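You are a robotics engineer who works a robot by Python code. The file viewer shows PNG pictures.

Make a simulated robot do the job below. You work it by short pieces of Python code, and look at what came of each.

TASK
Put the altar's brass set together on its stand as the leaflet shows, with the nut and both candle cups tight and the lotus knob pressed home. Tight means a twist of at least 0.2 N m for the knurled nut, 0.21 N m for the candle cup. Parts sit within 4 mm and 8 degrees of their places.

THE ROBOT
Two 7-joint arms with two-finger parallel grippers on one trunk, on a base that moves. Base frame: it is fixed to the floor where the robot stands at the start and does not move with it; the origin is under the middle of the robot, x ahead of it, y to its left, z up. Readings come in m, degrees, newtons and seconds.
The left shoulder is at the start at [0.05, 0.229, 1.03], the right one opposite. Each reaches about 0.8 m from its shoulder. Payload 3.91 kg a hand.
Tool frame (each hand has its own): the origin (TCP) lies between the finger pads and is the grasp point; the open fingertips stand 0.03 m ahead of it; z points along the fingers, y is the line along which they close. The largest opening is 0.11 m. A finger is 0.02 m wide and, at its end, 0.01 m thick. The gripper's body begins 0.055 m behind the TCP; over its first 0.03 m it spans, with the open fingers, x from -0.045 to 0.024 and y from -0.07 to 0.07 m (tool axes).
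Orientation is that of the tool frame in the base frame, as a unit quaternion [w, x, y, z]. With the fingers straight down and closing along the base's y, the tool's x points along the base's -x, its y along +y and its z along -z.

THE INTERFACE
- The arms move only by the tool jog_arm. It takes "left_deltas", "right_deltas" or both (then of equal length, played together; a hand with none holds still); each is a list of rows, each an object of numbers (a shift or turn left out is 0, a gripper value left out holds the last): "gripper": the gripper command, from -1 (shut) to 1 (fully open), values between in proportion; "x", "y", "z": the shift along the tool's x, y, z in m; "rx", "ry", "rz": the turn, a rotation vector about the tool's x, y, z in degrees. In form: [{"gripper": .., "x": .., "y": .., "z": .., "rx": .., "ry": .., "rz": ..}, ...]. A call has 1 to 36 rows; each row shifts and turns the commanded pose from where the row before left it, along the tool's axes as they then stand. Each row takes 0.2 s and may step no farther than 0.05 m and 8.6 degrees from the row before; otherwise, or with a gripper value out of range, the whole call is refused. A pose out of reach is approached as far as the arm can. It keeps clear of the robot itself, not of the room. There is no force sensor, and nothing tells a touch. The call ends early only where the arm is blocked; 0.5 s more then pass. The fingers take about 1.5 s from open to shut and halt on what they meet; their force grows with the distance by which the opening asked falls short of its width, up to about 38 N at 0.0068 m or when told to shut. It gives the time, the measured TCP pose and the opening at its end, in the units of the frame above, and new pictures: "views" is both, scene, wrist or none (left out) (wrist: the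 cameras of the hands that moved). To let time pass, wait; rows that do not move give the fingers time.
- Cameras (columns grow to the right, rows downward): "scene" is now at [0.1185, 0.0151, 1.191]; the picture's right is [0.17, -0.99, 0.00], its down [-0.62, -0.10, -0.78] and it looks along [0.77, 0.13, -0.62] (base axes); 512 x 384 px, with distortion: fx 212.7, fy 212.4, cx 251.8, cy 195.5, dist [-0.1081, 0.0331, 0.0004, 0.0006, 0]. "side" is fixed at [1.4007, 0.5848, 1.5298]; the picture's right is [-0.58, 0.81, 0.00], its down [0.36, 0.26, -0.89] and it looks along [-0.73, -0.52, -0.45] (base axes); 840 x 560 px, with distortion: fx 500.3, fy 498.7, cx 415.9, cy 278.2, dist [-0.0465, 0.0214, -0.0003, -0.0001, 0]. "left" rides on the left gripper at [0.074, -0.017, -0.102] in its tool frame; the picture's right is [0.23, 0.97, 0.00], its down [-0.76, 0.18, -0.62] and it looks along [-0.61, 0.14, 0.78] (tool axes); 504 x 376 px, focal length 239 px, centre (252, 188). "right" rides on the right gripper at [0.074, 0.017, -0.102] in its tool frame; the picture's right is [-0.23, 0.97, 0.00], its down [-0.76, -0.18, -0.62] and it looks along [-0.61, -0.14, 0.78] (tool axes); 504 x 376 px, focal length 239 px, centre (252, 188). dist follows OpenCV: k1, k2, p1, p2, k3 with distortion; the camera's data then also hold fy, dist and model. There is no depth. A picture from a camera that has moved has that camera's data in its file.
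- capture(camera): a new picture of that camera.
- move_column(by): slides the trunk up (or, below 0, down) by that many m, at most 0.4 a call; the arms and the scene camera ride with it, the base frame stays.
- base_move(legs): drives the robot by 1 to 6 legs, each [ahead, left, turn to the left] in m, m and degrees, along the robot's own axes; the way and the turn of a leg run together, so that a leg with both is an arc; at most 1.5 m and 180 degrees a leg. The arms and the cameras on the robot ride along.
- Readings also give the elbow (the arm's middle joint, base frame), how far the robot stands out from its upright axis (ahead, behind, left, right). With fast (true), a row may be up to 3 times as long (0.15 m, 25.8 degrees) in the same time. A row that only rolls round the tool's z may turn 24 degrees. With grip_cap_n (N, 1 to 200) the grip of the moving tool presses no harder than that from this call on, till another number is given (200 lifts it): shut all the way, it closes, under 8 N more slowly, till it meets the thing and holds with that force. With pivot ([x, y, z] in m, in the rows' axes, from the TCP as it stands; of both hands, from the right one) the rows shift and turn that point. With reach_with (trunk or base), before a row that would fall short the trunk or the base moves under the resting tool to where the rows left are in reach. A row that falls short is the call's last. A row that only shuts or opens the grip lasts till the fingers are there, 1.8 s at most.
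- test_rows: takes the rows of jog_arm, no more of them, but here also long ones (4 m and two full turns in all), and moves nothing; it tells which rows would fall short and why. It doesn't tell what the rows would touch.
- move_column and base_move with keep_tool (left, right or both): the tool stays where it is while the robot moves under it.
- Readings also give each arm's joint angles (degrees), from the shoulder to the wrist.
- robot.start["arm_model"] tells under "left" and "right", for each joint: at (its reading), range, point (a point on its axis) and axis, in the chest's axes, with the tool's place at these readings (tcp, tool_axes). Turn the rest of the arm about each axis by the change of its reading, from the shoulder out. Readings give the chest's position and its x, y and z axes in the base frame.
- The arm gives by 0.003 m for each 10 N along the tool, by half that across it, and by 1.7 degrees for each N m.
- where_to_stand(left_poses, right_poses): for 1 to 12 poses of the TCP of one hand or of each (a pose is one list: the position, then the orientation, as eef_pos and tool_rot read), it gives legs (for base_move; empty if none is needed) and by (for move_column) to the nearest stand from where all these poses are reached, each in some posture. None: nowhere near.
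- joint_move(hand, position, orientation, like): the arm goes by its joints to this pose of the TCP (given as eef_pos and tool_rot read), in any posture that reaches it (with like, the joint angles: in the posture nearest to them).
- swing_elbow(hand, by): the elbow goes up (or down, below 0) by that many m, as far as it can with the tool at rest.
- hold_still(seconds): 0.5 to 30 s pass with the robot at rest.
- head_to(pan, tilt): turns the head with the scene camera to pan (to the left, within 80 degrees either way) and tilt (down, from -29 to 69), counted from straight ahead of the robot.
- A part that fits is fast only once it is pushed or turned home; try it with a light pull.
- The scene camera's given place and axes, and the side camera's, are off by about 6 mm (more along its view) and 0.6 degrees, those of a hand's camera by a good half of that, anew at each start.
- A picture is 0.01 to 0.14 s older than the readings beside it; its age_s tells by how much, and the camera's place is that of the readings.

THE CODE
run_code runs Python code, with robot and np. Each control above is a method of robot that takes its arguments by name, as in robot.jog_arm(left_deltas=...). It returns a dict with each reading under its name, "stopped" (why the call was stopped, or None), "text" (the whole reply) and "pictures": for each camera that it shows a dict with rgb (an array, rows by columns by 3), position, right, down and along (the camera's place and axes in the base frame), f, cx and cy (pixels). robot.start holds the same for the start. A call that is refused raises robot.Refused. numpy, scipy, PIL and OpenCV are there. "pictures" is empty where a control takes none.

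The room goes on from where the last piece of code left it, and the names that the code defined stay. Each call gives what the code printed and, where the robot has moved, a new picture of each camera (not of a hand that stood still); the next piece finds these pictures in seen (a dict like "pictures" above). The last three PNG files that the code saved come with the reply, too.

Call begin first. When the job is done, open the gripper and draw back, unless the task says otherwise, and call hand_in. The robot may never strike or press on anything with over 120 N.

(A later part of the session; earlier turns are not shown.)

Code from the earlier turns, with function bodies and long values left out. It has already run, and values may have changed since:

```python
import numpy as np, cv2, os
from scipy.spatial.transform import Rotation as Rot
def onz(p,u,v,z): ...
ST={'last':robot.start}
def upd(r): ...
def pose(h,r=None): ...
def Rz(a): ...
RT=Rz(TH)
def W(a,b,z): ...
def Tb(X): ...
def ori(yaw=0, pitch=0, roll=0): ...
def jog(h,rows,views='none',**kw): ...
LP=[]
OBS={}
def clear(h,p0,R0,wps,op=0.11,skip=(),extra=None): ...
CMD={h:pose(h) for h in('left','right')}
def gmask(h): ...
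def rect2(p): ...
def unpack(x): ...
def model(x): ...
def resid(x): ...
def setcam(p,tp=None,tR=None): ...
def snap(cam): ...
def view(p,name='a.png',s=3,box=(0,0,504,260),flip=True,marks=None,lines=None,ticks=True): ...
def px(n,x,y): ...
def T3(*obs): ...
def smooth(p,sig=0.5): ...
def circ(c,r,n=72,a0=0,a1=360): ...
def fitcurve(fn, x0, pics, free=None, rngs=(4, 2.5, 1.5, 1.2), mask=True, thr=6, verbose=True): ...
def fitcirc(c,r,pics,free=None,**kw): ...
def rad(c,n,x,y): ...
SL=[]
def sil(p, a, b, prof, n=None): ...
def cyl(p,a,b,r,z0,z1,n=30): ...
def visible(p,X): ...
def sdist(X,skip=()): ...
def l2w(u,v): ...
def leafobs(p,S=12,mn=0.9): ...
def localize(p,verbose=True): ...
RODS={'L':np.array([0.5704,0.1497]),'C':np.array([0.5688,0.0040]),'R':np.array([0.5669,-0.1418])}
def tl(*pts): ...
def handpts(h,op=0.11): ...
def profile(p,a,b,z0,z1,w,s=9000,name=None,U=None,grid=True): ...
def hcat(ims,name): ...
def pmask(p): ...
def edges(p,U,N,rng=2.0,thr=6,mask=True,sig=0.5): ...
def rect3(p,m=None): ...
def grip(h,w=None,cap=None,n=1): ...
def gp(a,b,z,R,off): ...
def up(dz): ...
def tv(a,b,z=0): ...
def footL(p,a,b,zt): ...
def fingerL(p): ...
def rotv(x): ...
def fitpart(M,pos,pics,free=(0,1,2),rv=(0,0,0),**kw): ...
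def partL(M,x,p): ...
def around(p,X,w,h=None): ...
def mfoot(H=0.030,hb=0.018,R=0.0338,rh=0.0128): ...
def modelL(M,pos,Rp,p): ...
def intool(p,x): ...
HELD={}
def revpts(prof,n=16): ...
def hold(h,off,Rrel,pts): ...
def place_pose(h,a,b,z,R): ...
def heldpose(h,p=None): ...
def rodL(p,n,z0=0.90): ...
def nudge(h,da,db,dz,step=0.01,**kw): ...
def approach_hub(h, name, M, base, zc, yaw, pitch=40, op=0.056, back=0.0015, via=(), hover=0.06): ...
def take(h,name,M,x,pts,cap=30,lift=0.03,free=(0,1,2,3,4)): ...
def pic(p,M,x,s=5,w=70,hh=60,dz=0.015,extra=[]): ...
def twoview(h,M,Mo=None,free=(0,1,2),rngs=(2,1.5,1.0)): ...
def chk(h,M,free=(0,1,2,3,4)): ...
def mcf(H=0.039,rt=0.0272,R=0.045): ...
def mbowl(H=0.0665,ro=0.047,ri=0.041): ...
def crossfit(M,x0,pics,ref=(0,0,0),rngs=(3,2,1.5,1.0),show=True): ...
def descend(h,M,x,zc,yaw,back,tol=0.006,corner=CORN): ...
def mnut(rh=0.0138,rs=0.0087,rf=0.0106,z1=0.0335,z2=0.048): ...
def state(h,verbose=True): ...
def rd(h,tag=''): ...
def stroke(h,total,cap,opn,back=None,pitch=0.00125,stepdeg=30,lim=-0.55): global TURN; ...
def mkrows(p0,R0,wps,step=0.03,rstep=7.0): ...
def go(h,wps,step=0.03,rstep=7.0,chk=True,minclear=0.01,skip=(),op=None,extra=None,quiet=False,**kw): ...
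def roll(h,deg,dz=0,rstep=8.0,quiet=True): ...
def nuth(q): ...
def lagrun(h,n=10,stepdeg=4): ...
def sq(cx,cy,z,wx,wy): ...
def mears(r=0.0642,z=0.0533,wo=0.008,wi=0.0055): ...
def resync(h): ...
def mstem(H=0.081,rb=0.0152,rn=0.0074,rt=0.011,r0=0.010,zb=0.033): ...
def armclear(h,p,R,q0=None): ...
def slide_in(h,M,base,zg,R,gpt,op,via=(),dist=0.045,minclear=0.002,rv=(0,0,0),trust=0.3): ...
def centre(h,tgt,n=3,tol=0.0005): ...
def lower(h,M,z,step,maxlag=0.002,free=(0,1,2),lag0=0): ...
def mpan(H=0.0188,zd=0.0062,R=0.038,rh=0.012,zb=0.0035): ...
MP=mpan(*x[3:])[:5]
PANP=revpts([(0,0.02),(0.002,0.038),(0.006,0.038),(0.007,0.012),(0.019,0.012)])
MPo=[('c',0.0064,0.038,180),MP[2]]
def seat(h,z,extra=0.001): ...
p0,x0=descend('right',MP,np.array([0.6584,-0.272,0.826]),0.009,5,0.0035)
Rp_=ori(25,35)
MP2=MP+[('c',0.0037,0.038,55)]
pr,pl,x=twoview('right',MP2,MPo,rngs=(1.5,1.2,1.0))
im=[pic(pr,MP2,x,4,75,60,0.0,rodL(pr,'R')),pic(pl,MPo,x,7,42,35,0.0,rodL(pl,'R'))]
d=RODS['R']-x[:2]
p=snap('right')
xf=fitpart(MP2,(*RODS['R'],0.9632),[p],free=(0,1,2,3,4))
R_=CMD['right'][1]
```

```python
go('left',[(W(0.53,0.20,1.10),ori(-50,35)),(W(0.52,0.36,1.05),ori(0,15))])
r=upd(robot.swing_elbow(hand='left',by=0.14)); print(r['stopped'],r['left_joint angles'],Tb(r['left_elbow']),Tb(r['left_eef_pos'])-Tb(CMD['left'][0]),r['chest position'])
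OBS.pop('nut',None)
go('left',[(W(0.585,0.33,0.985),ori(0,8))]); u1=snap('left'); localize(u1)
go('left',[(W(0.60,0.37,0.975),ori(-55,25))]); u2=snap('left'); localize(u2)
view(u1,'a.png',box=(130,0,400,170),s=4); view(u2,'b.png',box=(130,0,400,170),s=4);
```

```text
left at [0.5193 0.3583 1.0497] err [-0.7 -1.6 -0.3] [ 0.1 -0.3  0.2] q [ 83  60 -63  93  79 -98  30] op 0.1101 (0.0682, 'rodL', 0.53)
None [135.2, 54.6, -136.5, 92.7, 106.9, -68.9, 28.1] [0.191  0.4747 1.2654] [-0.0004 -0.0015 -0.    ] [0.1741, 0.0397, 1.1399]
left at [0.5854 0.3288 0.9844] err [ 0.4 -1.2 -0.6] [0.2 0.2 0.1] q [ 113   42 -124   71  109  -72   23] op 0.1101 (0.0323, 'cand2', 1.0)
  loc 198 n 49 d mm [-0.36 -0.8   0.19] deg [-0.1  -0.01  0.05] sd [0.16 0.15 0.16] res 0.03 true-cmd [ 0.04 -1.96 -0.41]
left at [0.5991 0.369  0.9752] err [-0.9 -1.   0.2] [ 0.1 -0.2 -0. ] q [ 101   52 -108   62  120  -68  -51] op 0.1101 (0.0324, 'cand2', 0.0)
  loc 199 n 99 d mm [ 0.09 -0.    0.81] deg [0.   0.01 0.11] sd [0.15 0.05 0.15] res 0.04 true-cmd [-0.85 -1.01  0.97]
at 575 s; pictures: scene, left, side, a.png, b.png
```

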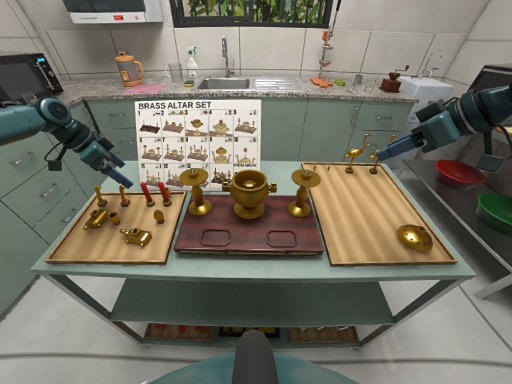

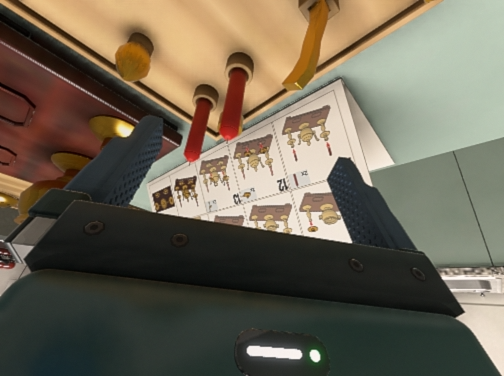

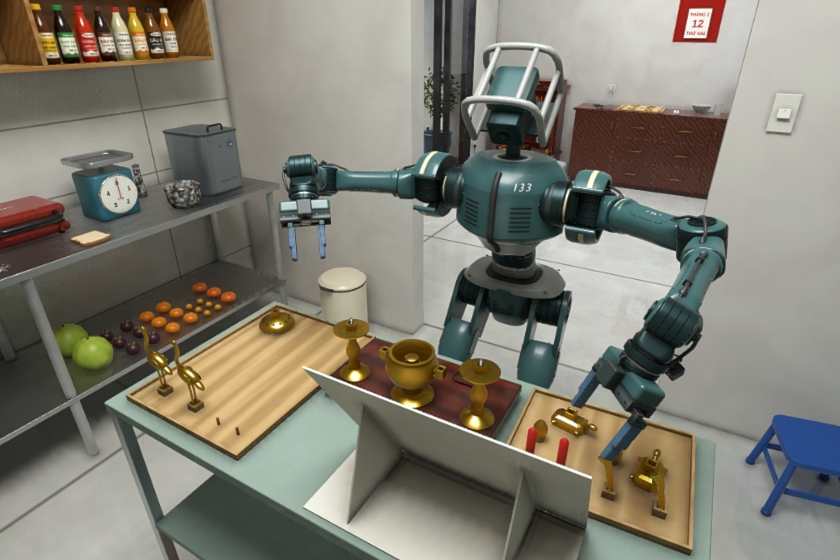

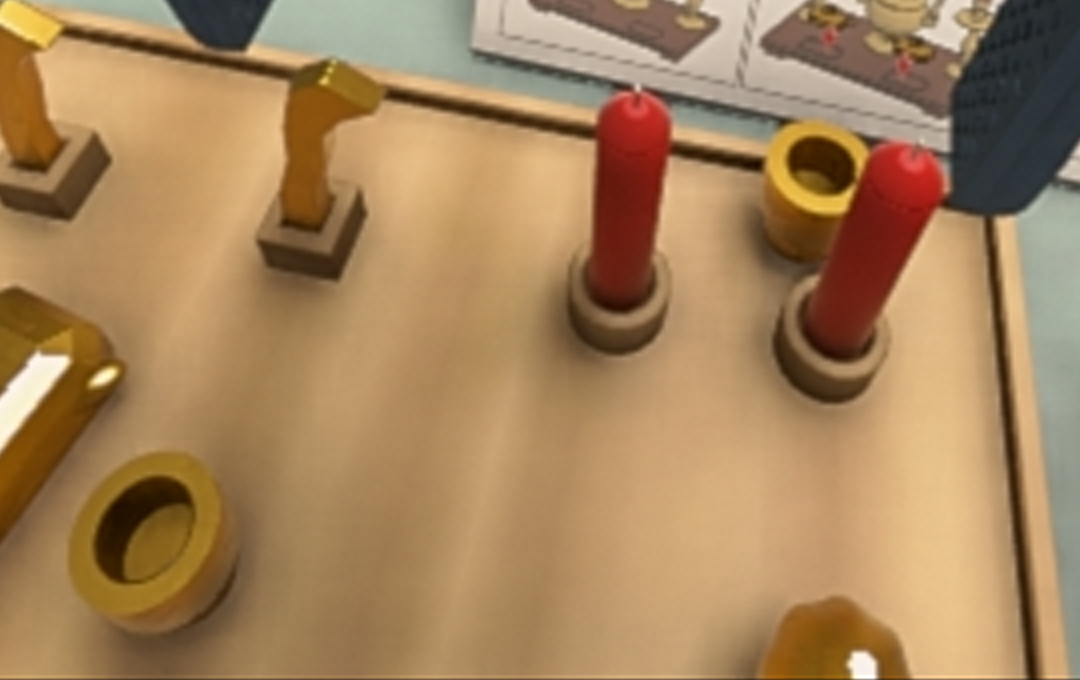

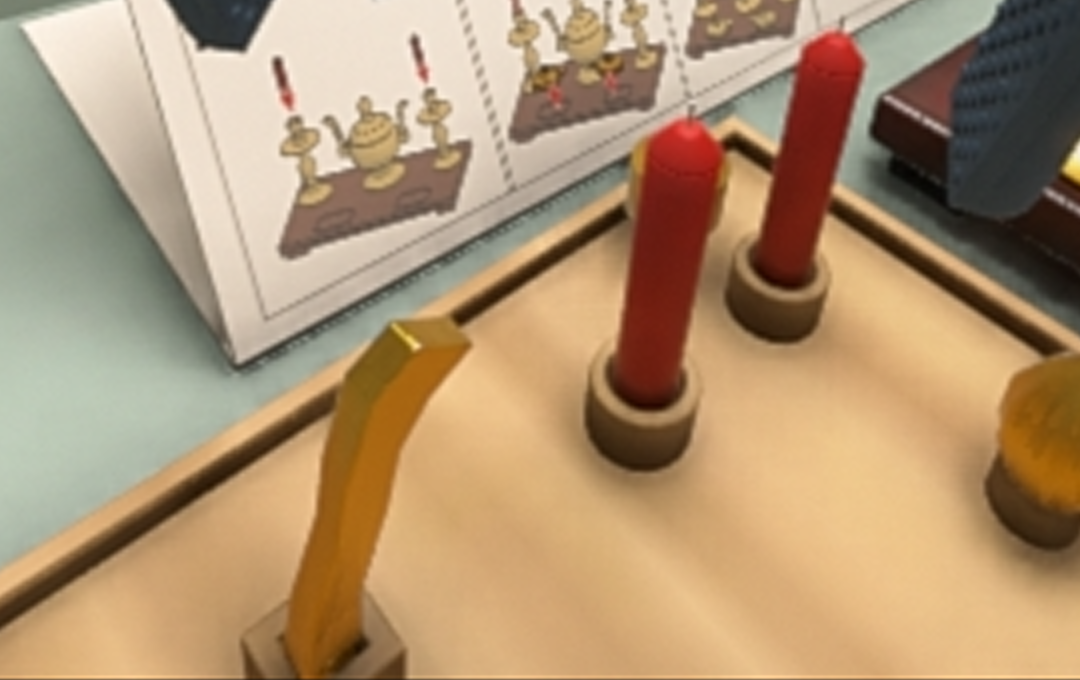

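```python
k1=T3(px('a',637,88),px('b',692,105)); k2=T3(px('a',917,146),px('b',843,18)); print('wick tips',k1,k2)
print('cone tips',T3(px('a',636,101),px('b',690,122)),T3(px('a',912,158),px('b',839,35)))
CMD['left']=(CMD['left'][0]+tv(-0.0003,-0.0013,0),CMD['left'][1])
def mcup(H=0.032,ro=0.0135,ri=0.0085,zs=0.014,rb=0.0095): return [('c',H,ro,180),('c',H,ri,180),('s',[(zs+0.002,ro),(H,ro)]),('c',0,rb,70)]
x=fitcurve(lambda x,p:modelL(mcup(*x[3:]),x[:3],np.eye(3),p),[0.5294,0.4015,0.8272,0.032,0.0135,0.0085,0.014,0.0095],[u1,SL[0],SL[1],SL[5],SL[6]],free=[0,1,2,3,4,5,7],rngs=(2.5,2,1.2))
MK=mcup(*x[3:]); xk1=x[:3]; HK=x[3]
xk2=fitpart(MK[:2],(0.6429,0.2797,xk1[2]),[u1,SL[2],SL[3],LP[5]][:3],free=(0,1))
OBS['cand1']=(k1[0][0],k1[0][1],0.0078,0.8,k1[0][2]-0.004); OBS['cand2']=(k2[0][0],k2[0][1],0.0078,0.8,k2[0][2]-0.004)
OBS['cand1_w']=(k1[0][0],k1[0][1],0.001,0.8,k1[0][2]); OBS['cand2_w']=(k2[0][0],k2[0][1],0.001,0.8,k2[0][2])
OBS['cup1']=(*xk1[:2],0.0137,0.8,0.860); OBS['cup2']=(*xk2[:2],0.0137,0.8,0.860)
OBS['turA']=(0.5367,0.4623,0.024,0.8,0.864); OBS['turA_1']=(0.515,0.468,0.026,0.8,0.853); OBS['turA_2']=(0.56,0.457,0.026,0.8,0.853)
for y in(0,-30,-60,30):
    R_=ori(y,0); G=gp(xk1[0],xk1[1],0.844,R_,(0,0,0.03)); print(y,clear('left',G+up(0.05),R_,[(G,R_)],0.042,skip=('cup1',)))
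for y in(10,22,35):
    R_=ori(y,0); G=gp(xk2[0],xk2[1],0.846,R_,(0,0,0.03)); print(y,clear('left',G+up(0.1),R_,[(G,R_)],0.040,skip=('cup2',)),armclear('left',G,R_))
p0,x0=approach_hub('left','cup1',MK,xk1,0.018,0,pitch=0,op=0.042,back=0.01,hover=0.08)
hcat([pic(p0,MK,x0,6,60,45,0.02,fingerL(p0)),pic(SL[6],MK,xk1,10,25,27,0.016)],'a.png')
```

```text
wick tips (array([0.6117, 0.3232, 0.9224]), np.float64(0.0)) (array([0.6124, 0.2687, 0.9226]), np.float64(0.6))
cone tips (array([0.6116, 0.3231, 0.9183]), np.float64(0.0)) (array([0.6127, 0.2685, 0.9178]), np.float64(0.3))
  fit [0.53   0.4011 0.8259 0.0337 0.0139 0.0092 0.014  0.009 ] n 679 med px 0.45
  part [0.6425 0.2807 0.8259] rot deg [0. 0. 0.]
0 (0.004, 'turA', 1.0)
-30 (0.004, 'turA', 1.0)
-60 (0.0061, 'turA_2', 0.83)
30 (0.0054, 'turA', 1.0)
10 (0.0029, 'cand1', 1.0) (array([  90,   18, -119,   29,  116,  -76,   18]), np.float64(0.0), [(np.float64(0.209), 'turB'), (np.float64(0.09), 'panL_d')])
22 (0.0026, 'cand1', 1.0) (array([  90,   17, -120,   29,  117,  -76,   30]), np.float64(0.0), [(np.float64(0.21), 'turB'), (np.float64(0.09), 'panL_d')])
35 (0.0026, 'cand1', 1.0) (array([  90,   17, -121,   29,  118,  -76,   43]), np.float64(0.0), [(np.float64(0.21), 'turB'), (np.float64(0.09), 'panL_d')])
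left opening 0.0415
left at [0.5296 0.3994 0.882 ] err [-0.4 -1.7  0.1] [ 0.  -0.   0.1] q [ 103   52 -123   74  105  -71   17] op 0.0415 (0.0054, 'turA_2', 2.0)
  part [0.5307 0.4009 0.8259] rot deg [0. 0. 0.]
  seen [ 1.1  1.5 -8.1] prior [-0.  0. -8.]
left at [0.5305 0.4022 0.8746] err [ 0.  -0.4  0.8] [ 0.  -0.   0.1] q [ 102   52 -123   72  105  -70   16] op 0.0415 (0.0038, 'turA', 1.0)
  part [0.5299 0.4019 0.8265] rot deg [0. 0. 0.]
  corner rel base [-9.3  0.2 18.1]
at 582 s; pictures: scene, left, side, a.png
```

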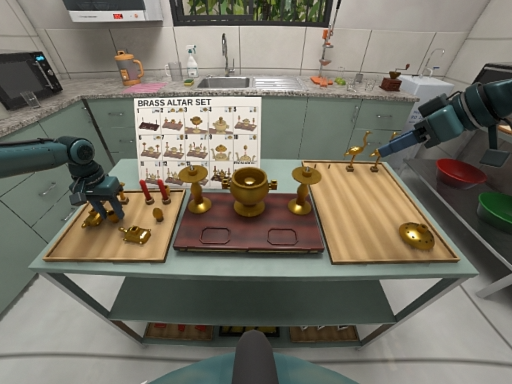

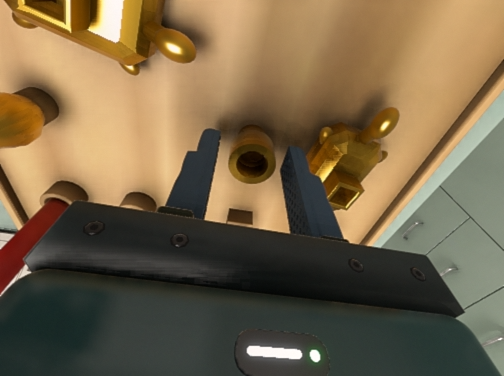

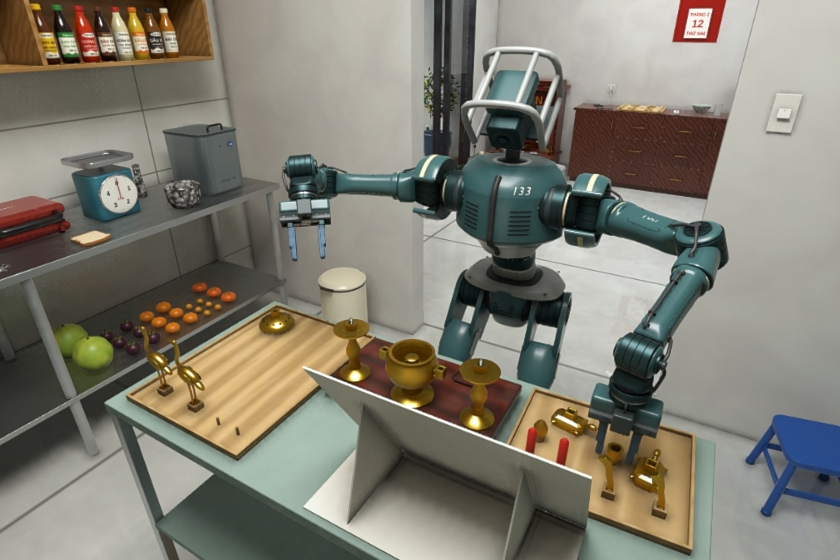

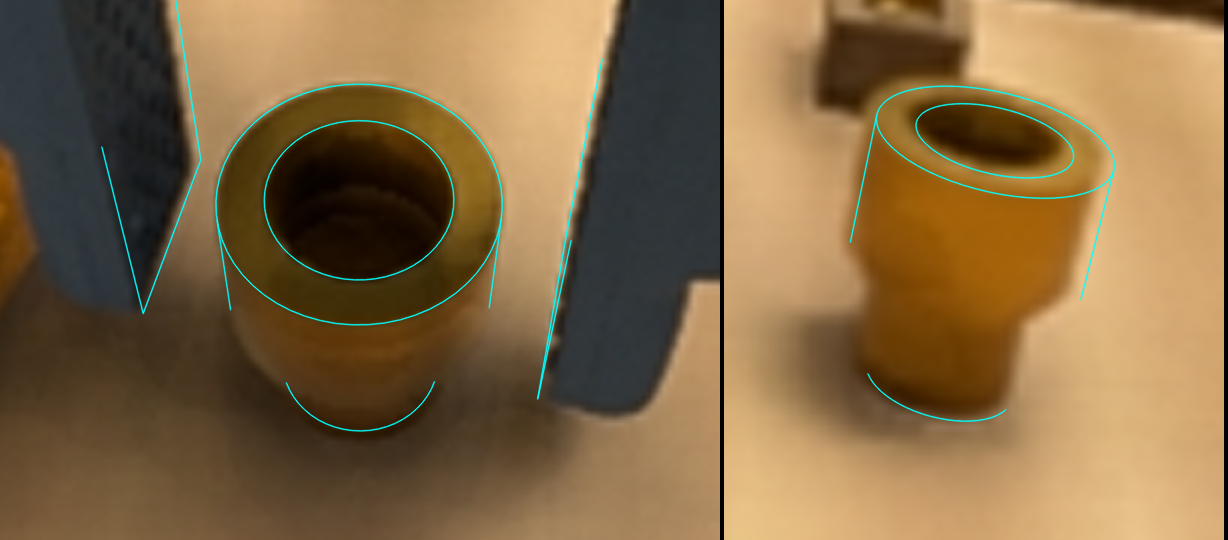

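```python
CUPP=revpts([(0,0.01),(0.013,0.01),(0.015,0.014),(0.033,0.014)])
MK=mcup(0.033,0.0139,0.0092,0.014,0.0098)
nudge('left',-0.0007,-0.0002,0,quiet=True)
p2,x2=take('left','cup1',MK,x0[:3]+up(0.0007),CUPP,cap=20,free=(0,1,2))
R0=ori(0,0)
go('left',[(CMD['left'][0]+up(0.17),R0),(place_pose('left',*RODS['L'],1.03,R0),R0),(place_pose('left',*RODS['L'],1.008,R0),R0,0.01)],extra=HELD['left']['ex'],minclear=0.005)
grip('right',0.11); go('right',[(W(0.53,-0.20,1.10),ori(70,48)),(W(0.54,-0.01,1.075),ori(75,48))])
MKo=[('s',[(0.001,0.0098),(0.011,0.0098)]),('c',0,0.0098,80),('s',[(0.016,0.0139),(0.033,0.0139)])]
pa,pb,x=twoview('left',MK,MKo[:2])
print(intool(pa,x)[0])
hcat([pic(pa,MK,x,6,55,50,0.01,rodL(pa,'L')),pic(pb,MKo,x,10,32,30,0.005,rodL(pb,'L'))],'a.png')
```

```text
left opening 0.0272
left at [0.5293 0.4033 0.9056] err [-0.6  1.   1.8] [-0.  -0.1  0.3] q [ 105   53 -121   74  104  -74   17] op 0.0272 
  part [0.5288 0.4032 0.8592] rot deg [0. 0. 0.]
  off [ 0.0005 -0.0001  0.0464]
left at [0.5733 0.1491 1.0545] err [ 2.4 -0.7  0.2] [ 0.1 -0.1  0.2] q [ 112   21 -111   63  114  -89   38] op 0.0272 (0.012, 'rodL', 3.0)
right opening 0.1098
right at [ 0.5389 -0.0084  1.0763] err [-1.1  1.5  1.3] [-0.2 -0.   0.2] q [ 85  31 -70  88 101 -62 -21] op 0.1098 (0.0709, 'rodR', 1.35)
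  loc 203 n 53 d mm [ 0.91 -0.54 -0.19] deg [-0.11 -0.01 -0.01] sd [0.19 0.21 0.14] res 0.04 true-cmd [ 1.98 -0.43  0.41]
  loc 204 n 224 d mm [ 0.74 -1.26 -0.53] deg [ 0.01  0.1  -0.08] sd [0.08 0.04 0.09] res 0.05 true-cmd [-0.4   0.29  0.76]
  held [0.5725 0.1493 1.0084] [-0.   -0.12  0.2 ]
  2view [0.5729 0.1494 1.0078] [-0.   -0.12  0.2 ]
[ 0.0001 -0.0001  0.047 ]
at 593 s; pictures: scene, right, left, side, a.png
```

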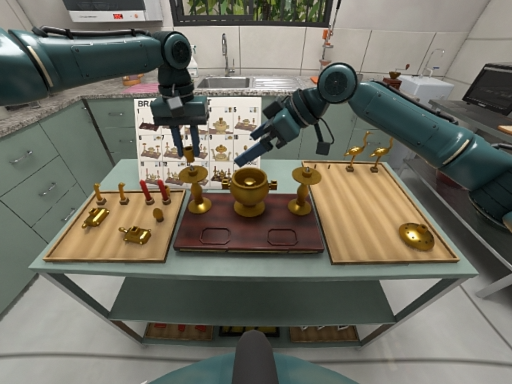

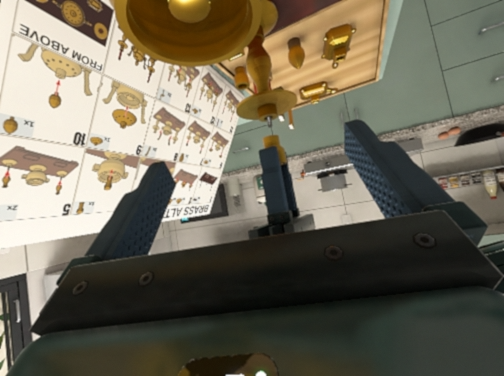

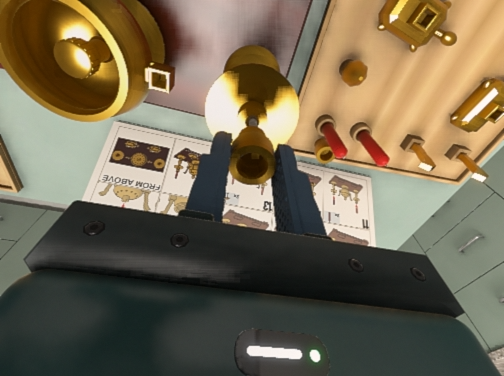

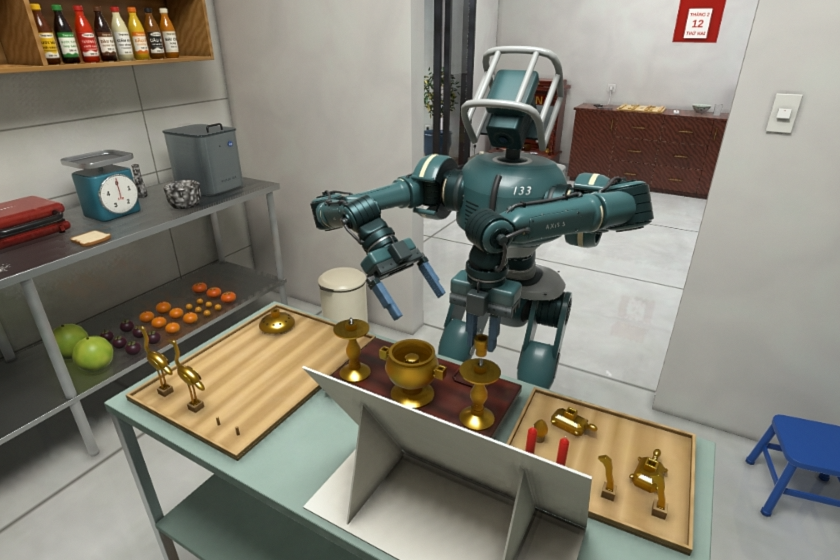

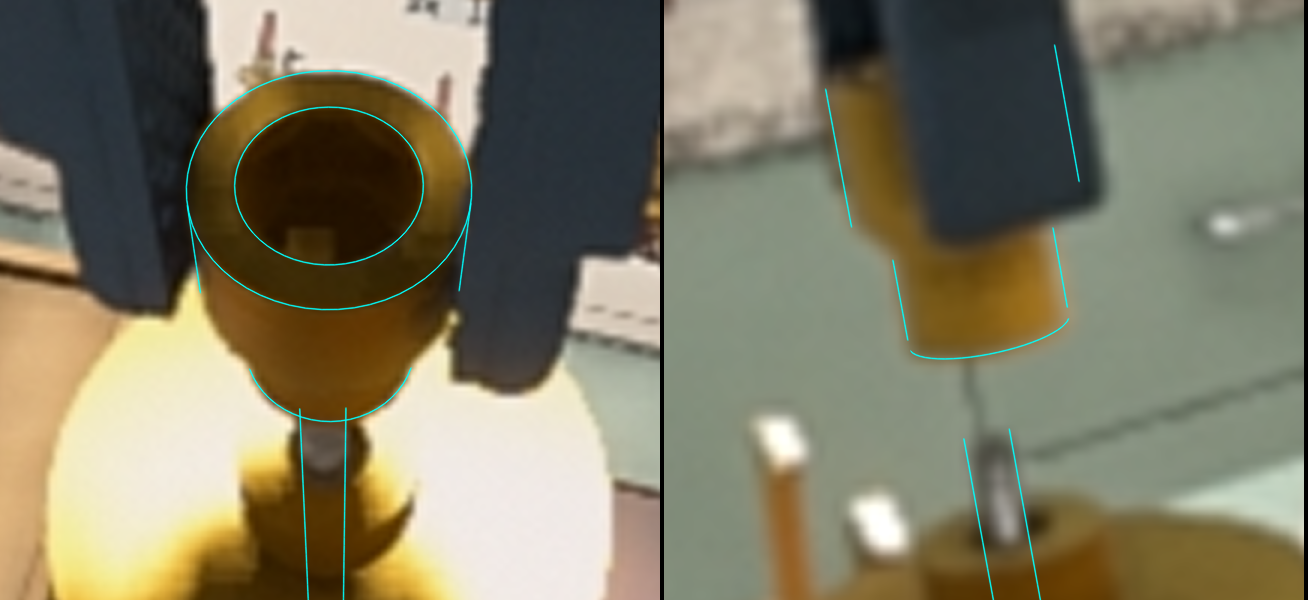

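```python
HELD['left']['off']=intool(pa,x)[0]
nudge('left',-0.0022,0.0003,-0.009,quiet=True); p,x,lag=centre('left',RODS['L']+[0.0002,0])
def feel(h,n=12,dz=0.0015,thr=0.0022):
    p,x,lag,dr=state(h,False); l0=lag[2]; out=[]
    for i in range(n):
        nudge(h,0,0,-dz,step=dz,quiet=True); p,x,lag,dr=state(h,False); out.append((round(x[2]*1000,1),round((lag[2]-l0)*1000,1)))
        if lag[2]-l0>thr: break
    print('  feel',[tuple(map(float,o)) for o in out],'xy',x[:2],'rot lag',np.round(dr,2)); return p,x
p,x=feel('left')
xf=fitpart(MK,x[:3],[p]); pb=snap('right'); localize(pb,False)
hcat([pic(pb,MKo,x,10,32,25,0.005,rodL(pb,'L'))],'a.png')
```

```text
held [0.5708 0.1495 0.9987] lag [ 2.1 -0.5  0.3] rot lag [-0.03 -0.05  0.23] loc 49
  feel [(996.7, -0.4), (994.7, -1.0), (994.7, 0.5), (991.9, -0.8), (990.4, -0.8), (990.3, 0.6), (987.4, -0.7), (987.4, 0.8), (987.5, 2.3)] xy [0.5709 0.1497] rot lag [ 0.01 -0.28  0.22]
  part [0.5702 0.1495 0.9883] rot deg [0. 0. 0.]
at 598 s; pictures: scene, left, side, a.png
```

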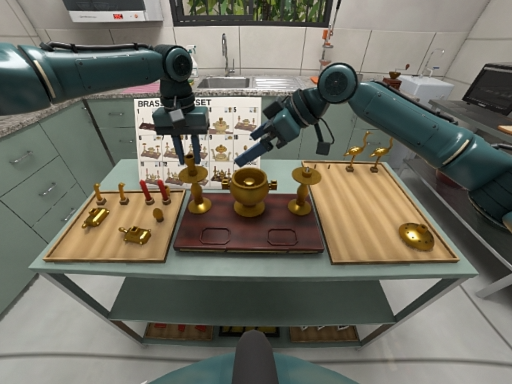

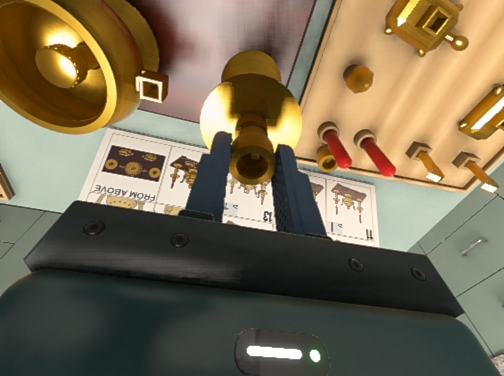

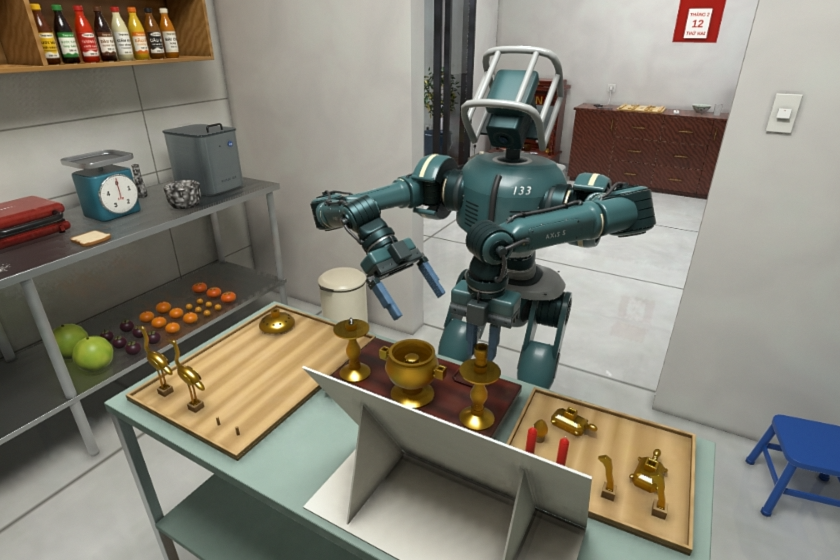

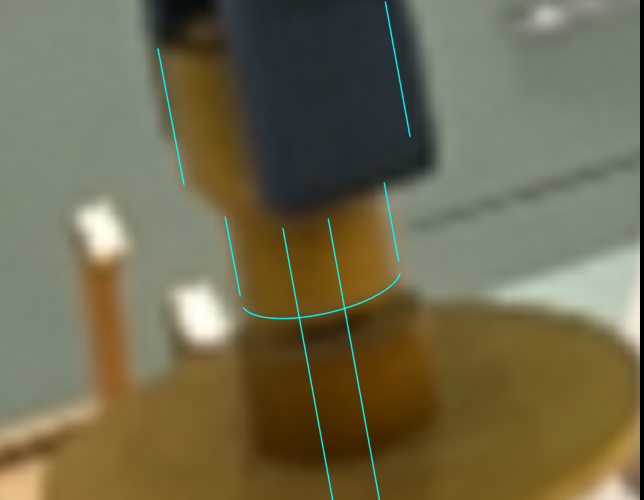

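```python
go('right',[(W(0.53,-0.06,1.075),ori(75,48))],quiet=True)
grip('left',None,cap=16); TURN=0
done,n=stroke('left',168,16,0.04,stepdeg=24,pitch=0.0)
def cuph(h,rod):
    q=snap(h); xp=fitcurve(lambda x,p:modelL([('c',0.0064,0.038,100)],x[:3],np.eye(3),p),[*ST['pan'+rod]],[q],rngs=(3,2,1.0),verbose=False)
    xk=fitcurve(lambda x,p:modelL(MK[:2],x[:3],np.eye(3),p),[*RODS[rod],ST.get('kz',0.987)],[q],rngs=(3,2,1.0),verbose=False)
    o='left' if h=='right' else 'right'; pb=snap(o); localize(pb,False)
    print('  TURN',TURN,'cup',xk,'pan',xp,'diff %.4f'%(xk[2]-xp[2])); return q,pb
ST['panL']=(0.5715,0.1496,0.9632); ST['panR']=(0.5677,-0.1421,0.9635)
q,pb=cuph('left','L')
```

```text
left opening 0.0272
start tcp [0.57   0.1494 1.0335] lag [ 1.3 -0.8  1.7] rot lag(tool) [ 0.01 -0.24 -0.21] j [ 112   22 -112   66  113  -86   40] op 0.0272
   [(24.0, 1033.4, -0.54), (48.0, 1033.3, -0.45), (72.0, 1033.3, -0.31), (96.0, 1033.2, -0.45), (120.0, 1033.1, -0.56)]
end tcp [0.5698 0.1492 1.0331] lag [ 1.1 -0.9  1.3] rot lag(tool) [-0.14 -0.22 -0.56] j [ 106   23 -102   66  106  -91  -78] op 0.0272
  TURN 120 cup [0.5698 0.1494 0.9865] pan [0.5701 0.1487 0.9629] diff 0.0236
at 604 s; pictures: scene, right, left, side
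```

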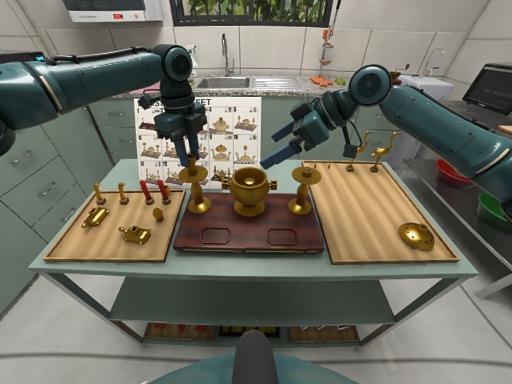

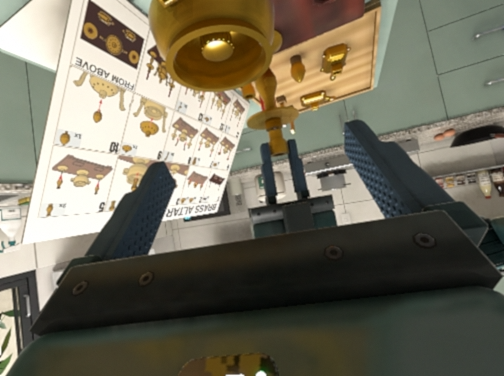

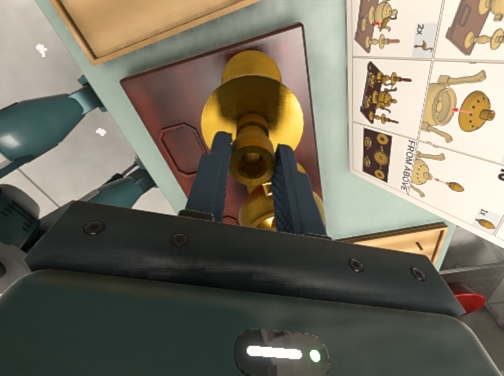

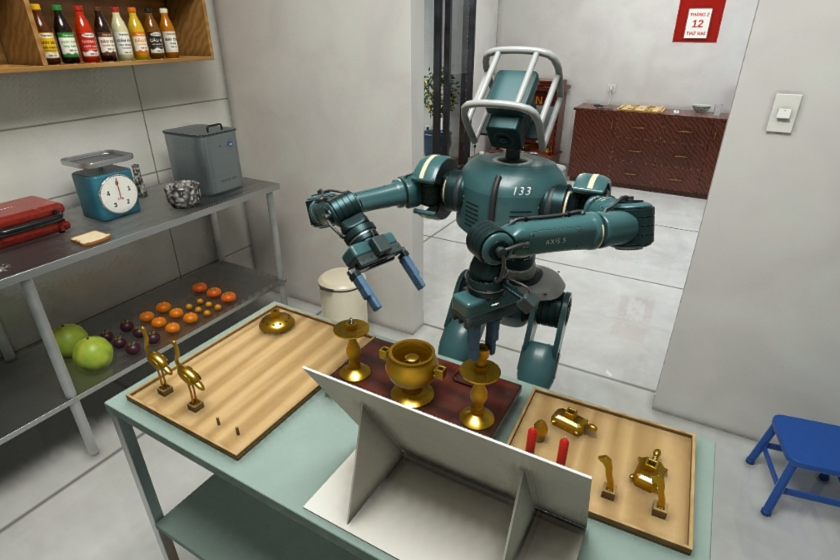

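```python
CMD['left']=(CMD['left'][0],CMD['left'][1]@Rz(-0.3))
def stroke2(h,total,cap,opn,back,pitch=0.001,stepdeg=40):
    global TURN
    if back:
        jog(h,[{'gripper':2*opn/0.11-1},{}]); roll(h,-back,rstep=20); jog(h,[{'gripper':-1.0},{}],grip_cap_n=cap)
    lags=[]
    for i in range(int(total/stepdeg)):
        roll(h,stepdeg,dz=-pitch*stepdeg/360); TURN+=stepdeg; p,R=pose(h); lags.append(np.degrees(Rot.from_matrix(CMD[h][1].T@R).as_rotvec())[2])
    print('  TURN',TURN,'lags',np.round(lags,2),'mean %.2f'%np.mean(lags),'lag mm',np.round(RT.T@(p-CMD[h][0])*1000,1),'j',np.round(ST['last'][h+'_joint angles']).astype(int)); return np.mean(lags)
def cuph(h,rod):
    q=snap(h); xp=fitcurve(lambda x,p:modelL([('c',0.0064,0.038,100)],x[:3],np.eye(3),p),[*ST['pan'+rod]],[q],rngs=(3,2,1.0),verbose=False)
    xk=fitcurve(lambda x,p:modelL(MK[:2],x[:3],np.eye(3),p),[*RODS[rod],ST.get('kz',0.987)],[q],rngs=(3,2,1.0),verbose=False); ST['kz']=xk[2]
    print('     cup',xk,'pan',xp,'diff %.4f'%(xk[2]-xp[2])); return xk[2]-xp[2]
stroke2('left',40,16,0.04,0); nudge('left',0,0,0.0012,quiet=True); hs=[cuph('left','L')]
for k in range(5):
    m=stroke2('left',240,16,0.04,240); hs.append(cuph('left','L'))
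    if m<-0.3: break
```

```text
TURN 160 lags [0.03] mean 0.03 lag mm [ 1.  -0.8  1.3] j [ 105   24 -100   66  104  -92 -118]
     cup [0.5699 0.1495 0.9865] pan [0.5701 0.1484 0.9622] diff 0.0243
  TURN 400 lags [ 0.22 -0.14 -0.02  0.06 -0.26  0.25] mean 0.02 lag mm [ 1.4 -0.7 -1. ] j [ 105   24 -100   66  103  -92 -118]
     cup [0.5696 0.1495 0.9859] pan [0.5696 0.1484 0.9617] diff 0.0243
  TURN 640 lags [ 0.22 -0.03  0.09  0.16  0.15 -0.08] mean 0.08 lag mm [ 1.9 -0.3  0.5] j [ 105   24  -99   66  104  -93 -118]
     cup [0.5705 0.15   0.9865] pan [0.5705 0.149  0.9632] diff 0.0233
  TURN 880 lags [ 0.07  0.31  0.09 -0.    0.15  0.14] mean 0.13 lag mm [ 0.2  0.3 -2.1] j [ 104   24  -99   66  103  -92 -118]
     cup [0.5686 0.1506 0.9834] pan [0.5687 0.1495 0.9604] diff 0.0230
  TURN 1120 lags [-0.14  0.09  0.09  0.23 -0.01  0.14] mean 0.07 lag mm [ 2.5 -0.2 -0.7] j [ 104   24  -99   66  103  -92 -118]
     cup [0.5705 0.1499 0.9841] pan [0.5707 0.1489 0.9622] diff 0.0219
  TURN 1360 lags [0.07 0.09 0.34 0.16 0.15 0.25] mean 0.18 lag mm [ 1.4  0.2 -0. ] j [ 104   24  -98   66  102  -93 -118]
     cup [0.5698 0.1504 0.9834] pan [0.5698 0.1495 0.9621] diff 0.0213
at 673 s; pictures: scene, left, side
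```

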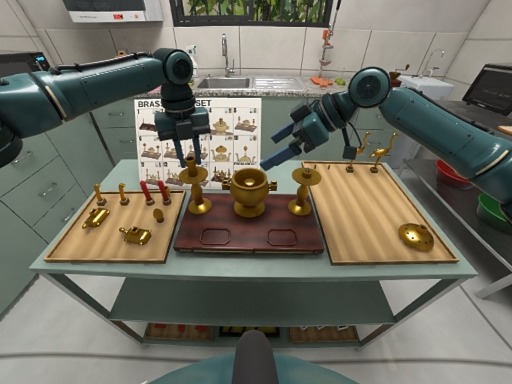

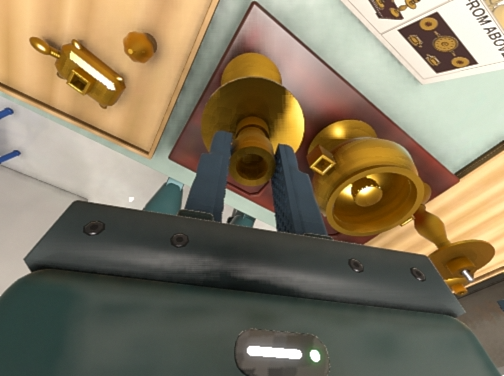

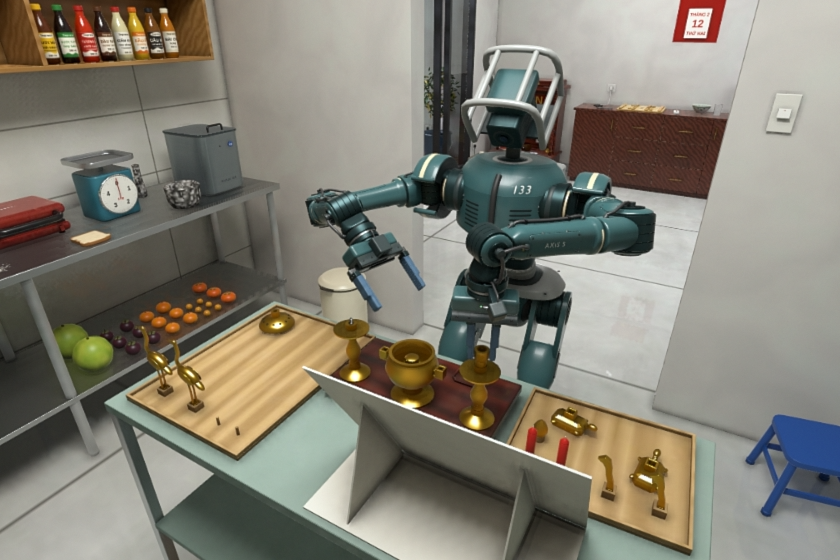

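```python
for k in range(3):
    m=stroke2('left',240,16,0.04,240,pitch=0.0007); hs.append(cuph('left','L'))
    if m<-0.08: break
pb=snap('right'); localize(pb,False)
hcat([view(pb,None,s=10,box=around(pb,W(*RODS['L'],0.985),32,25))],'a.png')
```

```text
TURN 1600 lags [ 0.22 -0.14 -0.27 -0.26 -0.42 -0.22] mean -0.18 lag mm [ 0.2 -0.1  0.4] j [ 104   24  -99   66  103  -92 -118]
     cup [0.5696 0.1505 0.9838] pan [0.5697 0.1493 0.9624] diff 0.0214
at 687 s; pictures: scene, side, a.png
```

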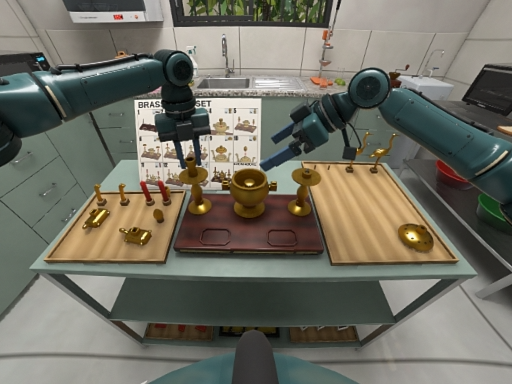

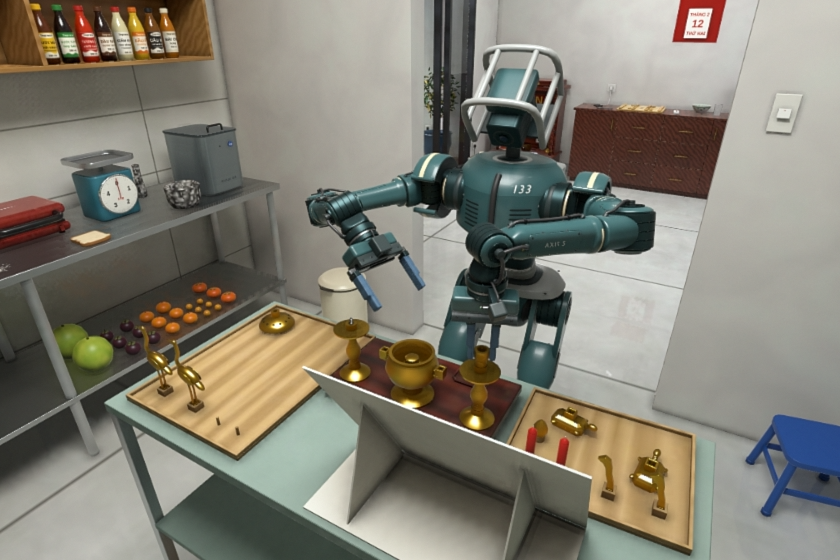

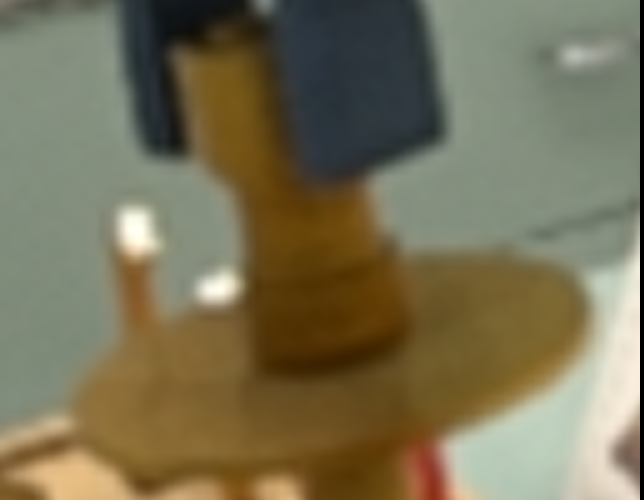

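```python
def tighten(h,cap,opn,back):
    grip(h,opn); roll(h,-back,rstep=20); roll(h,4); base=lagrun(h); roll(h,-44); roll(h,4)
    grip(h,None,cap=cap); l=lagrun(h); print(cap,'N: torque est %.2f N m'%((base-l)/1.7)); grip(h,opn); return (base-l)/1.7
tq=tighten('left',24,0.04,184)
```

```text
left opening 0.0405
  lag [ 0.14 -0.26 -0.19  0.07 -0.14  0.22 -0.    0.01 -0.09  0.06] mean -0.04 op [40.5 40.5 40.5 40.5 40.5 40.5 40.5 40.5 40.5 40.5]
left opening 0.0272
  lag [-0.58 -0.26 -0.66 -0.4  -0.72 -0.47 -0.58 -0.45 -0.89 -0.75] mean -0.57 op [27.2 27.1 27.1 27.1 26.5 26.5 27.1 27.1 27.1 27.1]
24 N: torque est 0.32 N m
left opening 0.0399
at 706 s; pictures: scene, left, side
```

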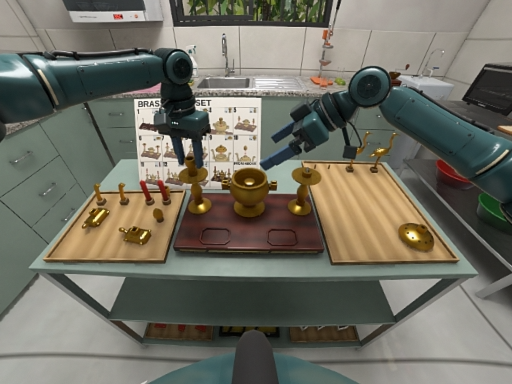

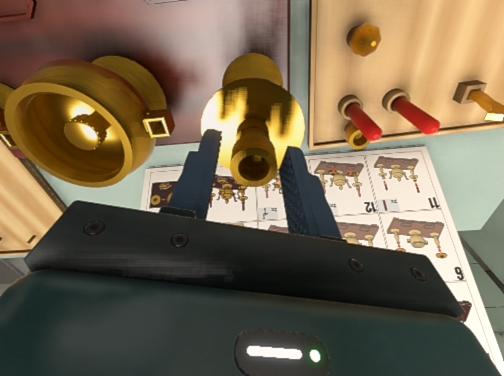

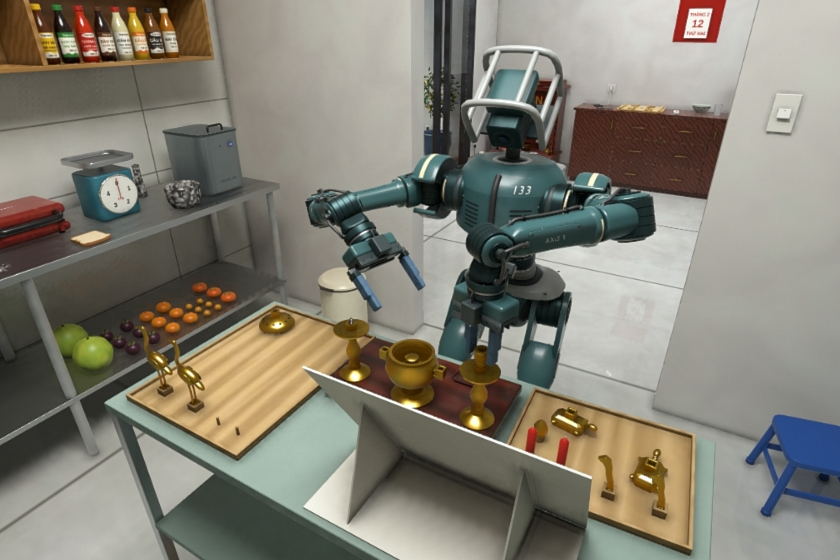

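```python
roll('left',-20); grip('left',None,cap=28); l=lagrun('left',6); grip('left',0.04)
nudge('left',0,0,0.05,step=0.01)
OBS['cupL']=(*RODS['L'],0.014,0.98,1.017)
go('right',[(W(0.50,-0.28,1.10),ori(30,30))],quiet=True)
for y in(0,10,20,30,40):
    R_=ori(y,0); G=gp(xk2[0],xk2[1],0.8485,R_,(0,0,0.03)); print(y,clear('left',G+up(0.1),R_,[(G,R_)],0.037,skip=('cup2',)))
R_=ori(15,0); G=gp(xk2[0],xk2[1],0.8485,R_,(0,0,0.03))
grip('left',0.037)
go('left',[(W(0.60,0.28,1.08),ori(0,0)),(G+up(0.09),R_)])
p=snap('left'); localize(p); xk=fitpart(MK[:2],(xk2[0],xk2[1],0.8267),[p],free=(0,1))
hcat([view(p,None,s=5,box=(170,40,340,170),lines=partL(MK,xk,p))],'a.png')
```

```text
left opening 0.0271
  lag [-0.93 -0.92 -0.45 -0.54 -0.63 -0.82] mean -0.67 op [27.1 27.3 27.2 27.3 27.3 27.2]
left opening 0.0396
left at [0.5698 0.1504 1.0791] err [ 1.1  0.3 -0.2] [ 0.2 -0.2  0.2] q [ 113   21 -106   62  112  -94   15] op 0.0396 
0 (0.0097, 'cand2', 1.0)
10 (0.0054, 'cand1', 1.0)
20 (0.0051, 'cand1', 1.0)
30 (0.0052, 'cand1', 1.0)
40 (0.0053, 'cand1', 1.0)
left opening 0.0371
left at [0.6436 0.2808 0.9695] err [1.1 0.1 1. ] [-0.1  0.1 -0.1] q [  98   20 -111   32  110  -86   25] op 0.0371 (0.0242, 'cand1', 2.0)
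  loc 227 n 58 d mm [ 0.12 -1.28 -0.33] deg [-0.04  0.01 -0.07] sd [0.1  0.08 0.08] res 0.05 true-cmd [ 1.18 -1.22  0.67]
  part [0.6432 0.2817 0.8267] rot deg [0. 0. 0.]
at 718 s; pictures: scene, right, left, side, a.png
```

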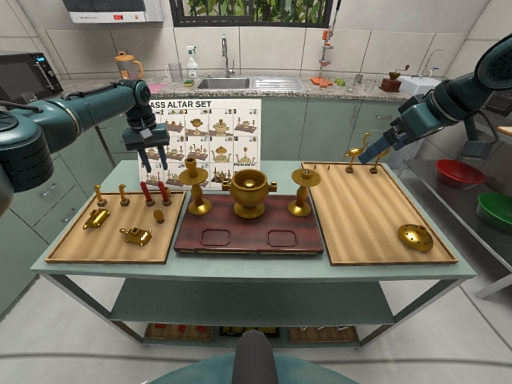

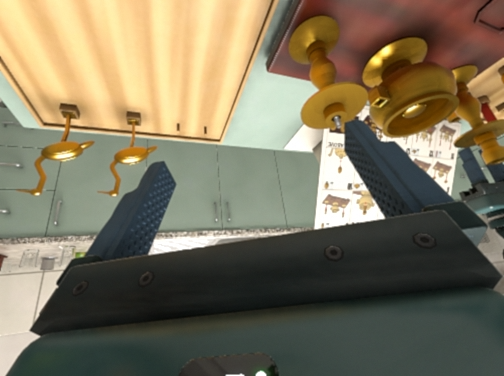

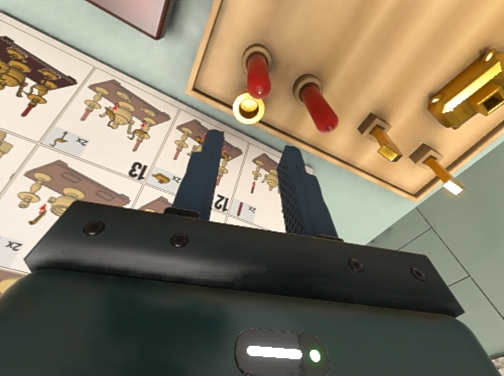

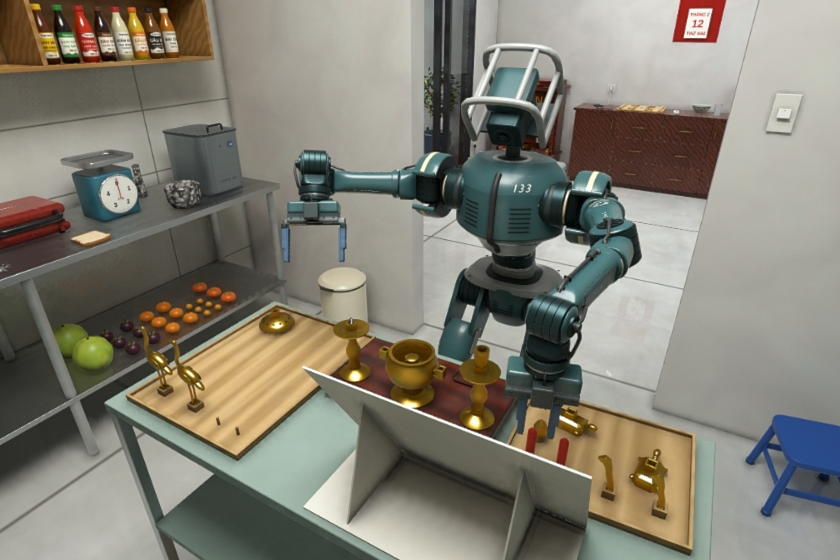

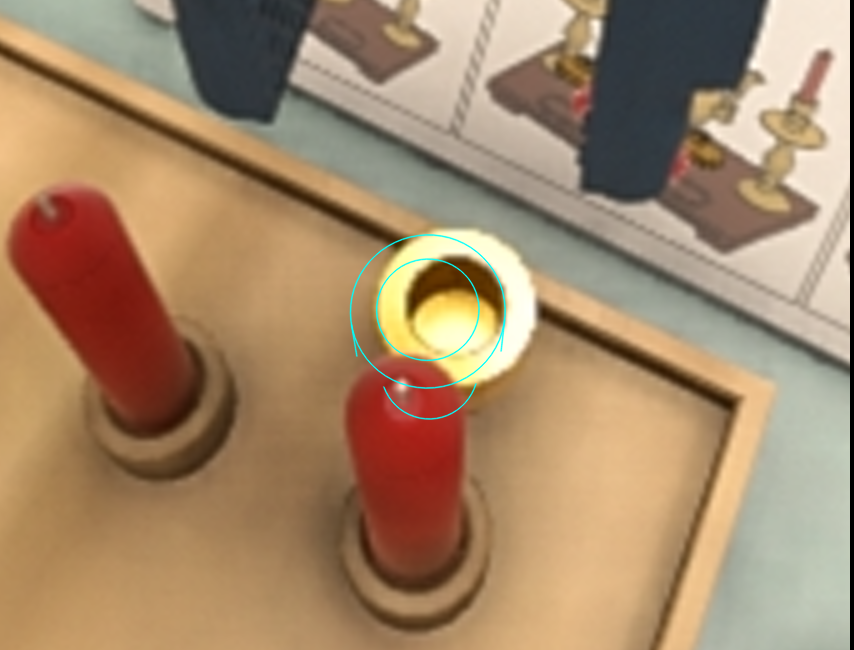

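```python
view(p,'z.png',s=5,box=(170,40,340,170)); view(u1,'y.png',box=(130,0,400,170),s=4); os.remove('z.png'); os.remove('y.png')
t=T3(px('z',456,305),px('y',818,166)); print(t)
g=Tb(onz(*px('z',456,305),0.8597)); xk=fitpart(MK[:2],(g[0],g[1],0.8267),[p,u1],free=(0,1),rngs=(1.5,1.0)); xk2=xk
OBS['cup2']=(*xk[:2],0.0139,0.8,0.860)
for y in(-10,-5,0,5,10,20):
    R_=ori(y,0); G=gp(xk2[0],xk2[1],0.8485,R_,(0,0,0.03)); print(y,clear('left',G+up(0.1),R_,[(G,R_)],0.037,skip=('cup2',)))
hcat([view(q,None,s=8,box=around(q,W(*xk[:2],0.86),28),lines=partL(MK,xk,q)) for q in(p,u1)],'a.png')
```

```text
(array([0.6463, 0.2777, 0.8593]), np.float64(0.2))
  part [0.6467 0.2774 0.8267] rot deg [0. 0. 0.]
-10 (0.0116, 'cand2', 1.0)
-5 (0.0127, 'cand2', 1.0)
0 (0.0139, 'cand2', 1.0)
5 (0.011, 'cand1', 1.0)
10 (0.0085, 'cand1', 1.0)
20 (0.0065, 'cand1', 1.0)
at 718 s; pictures: a.png
```

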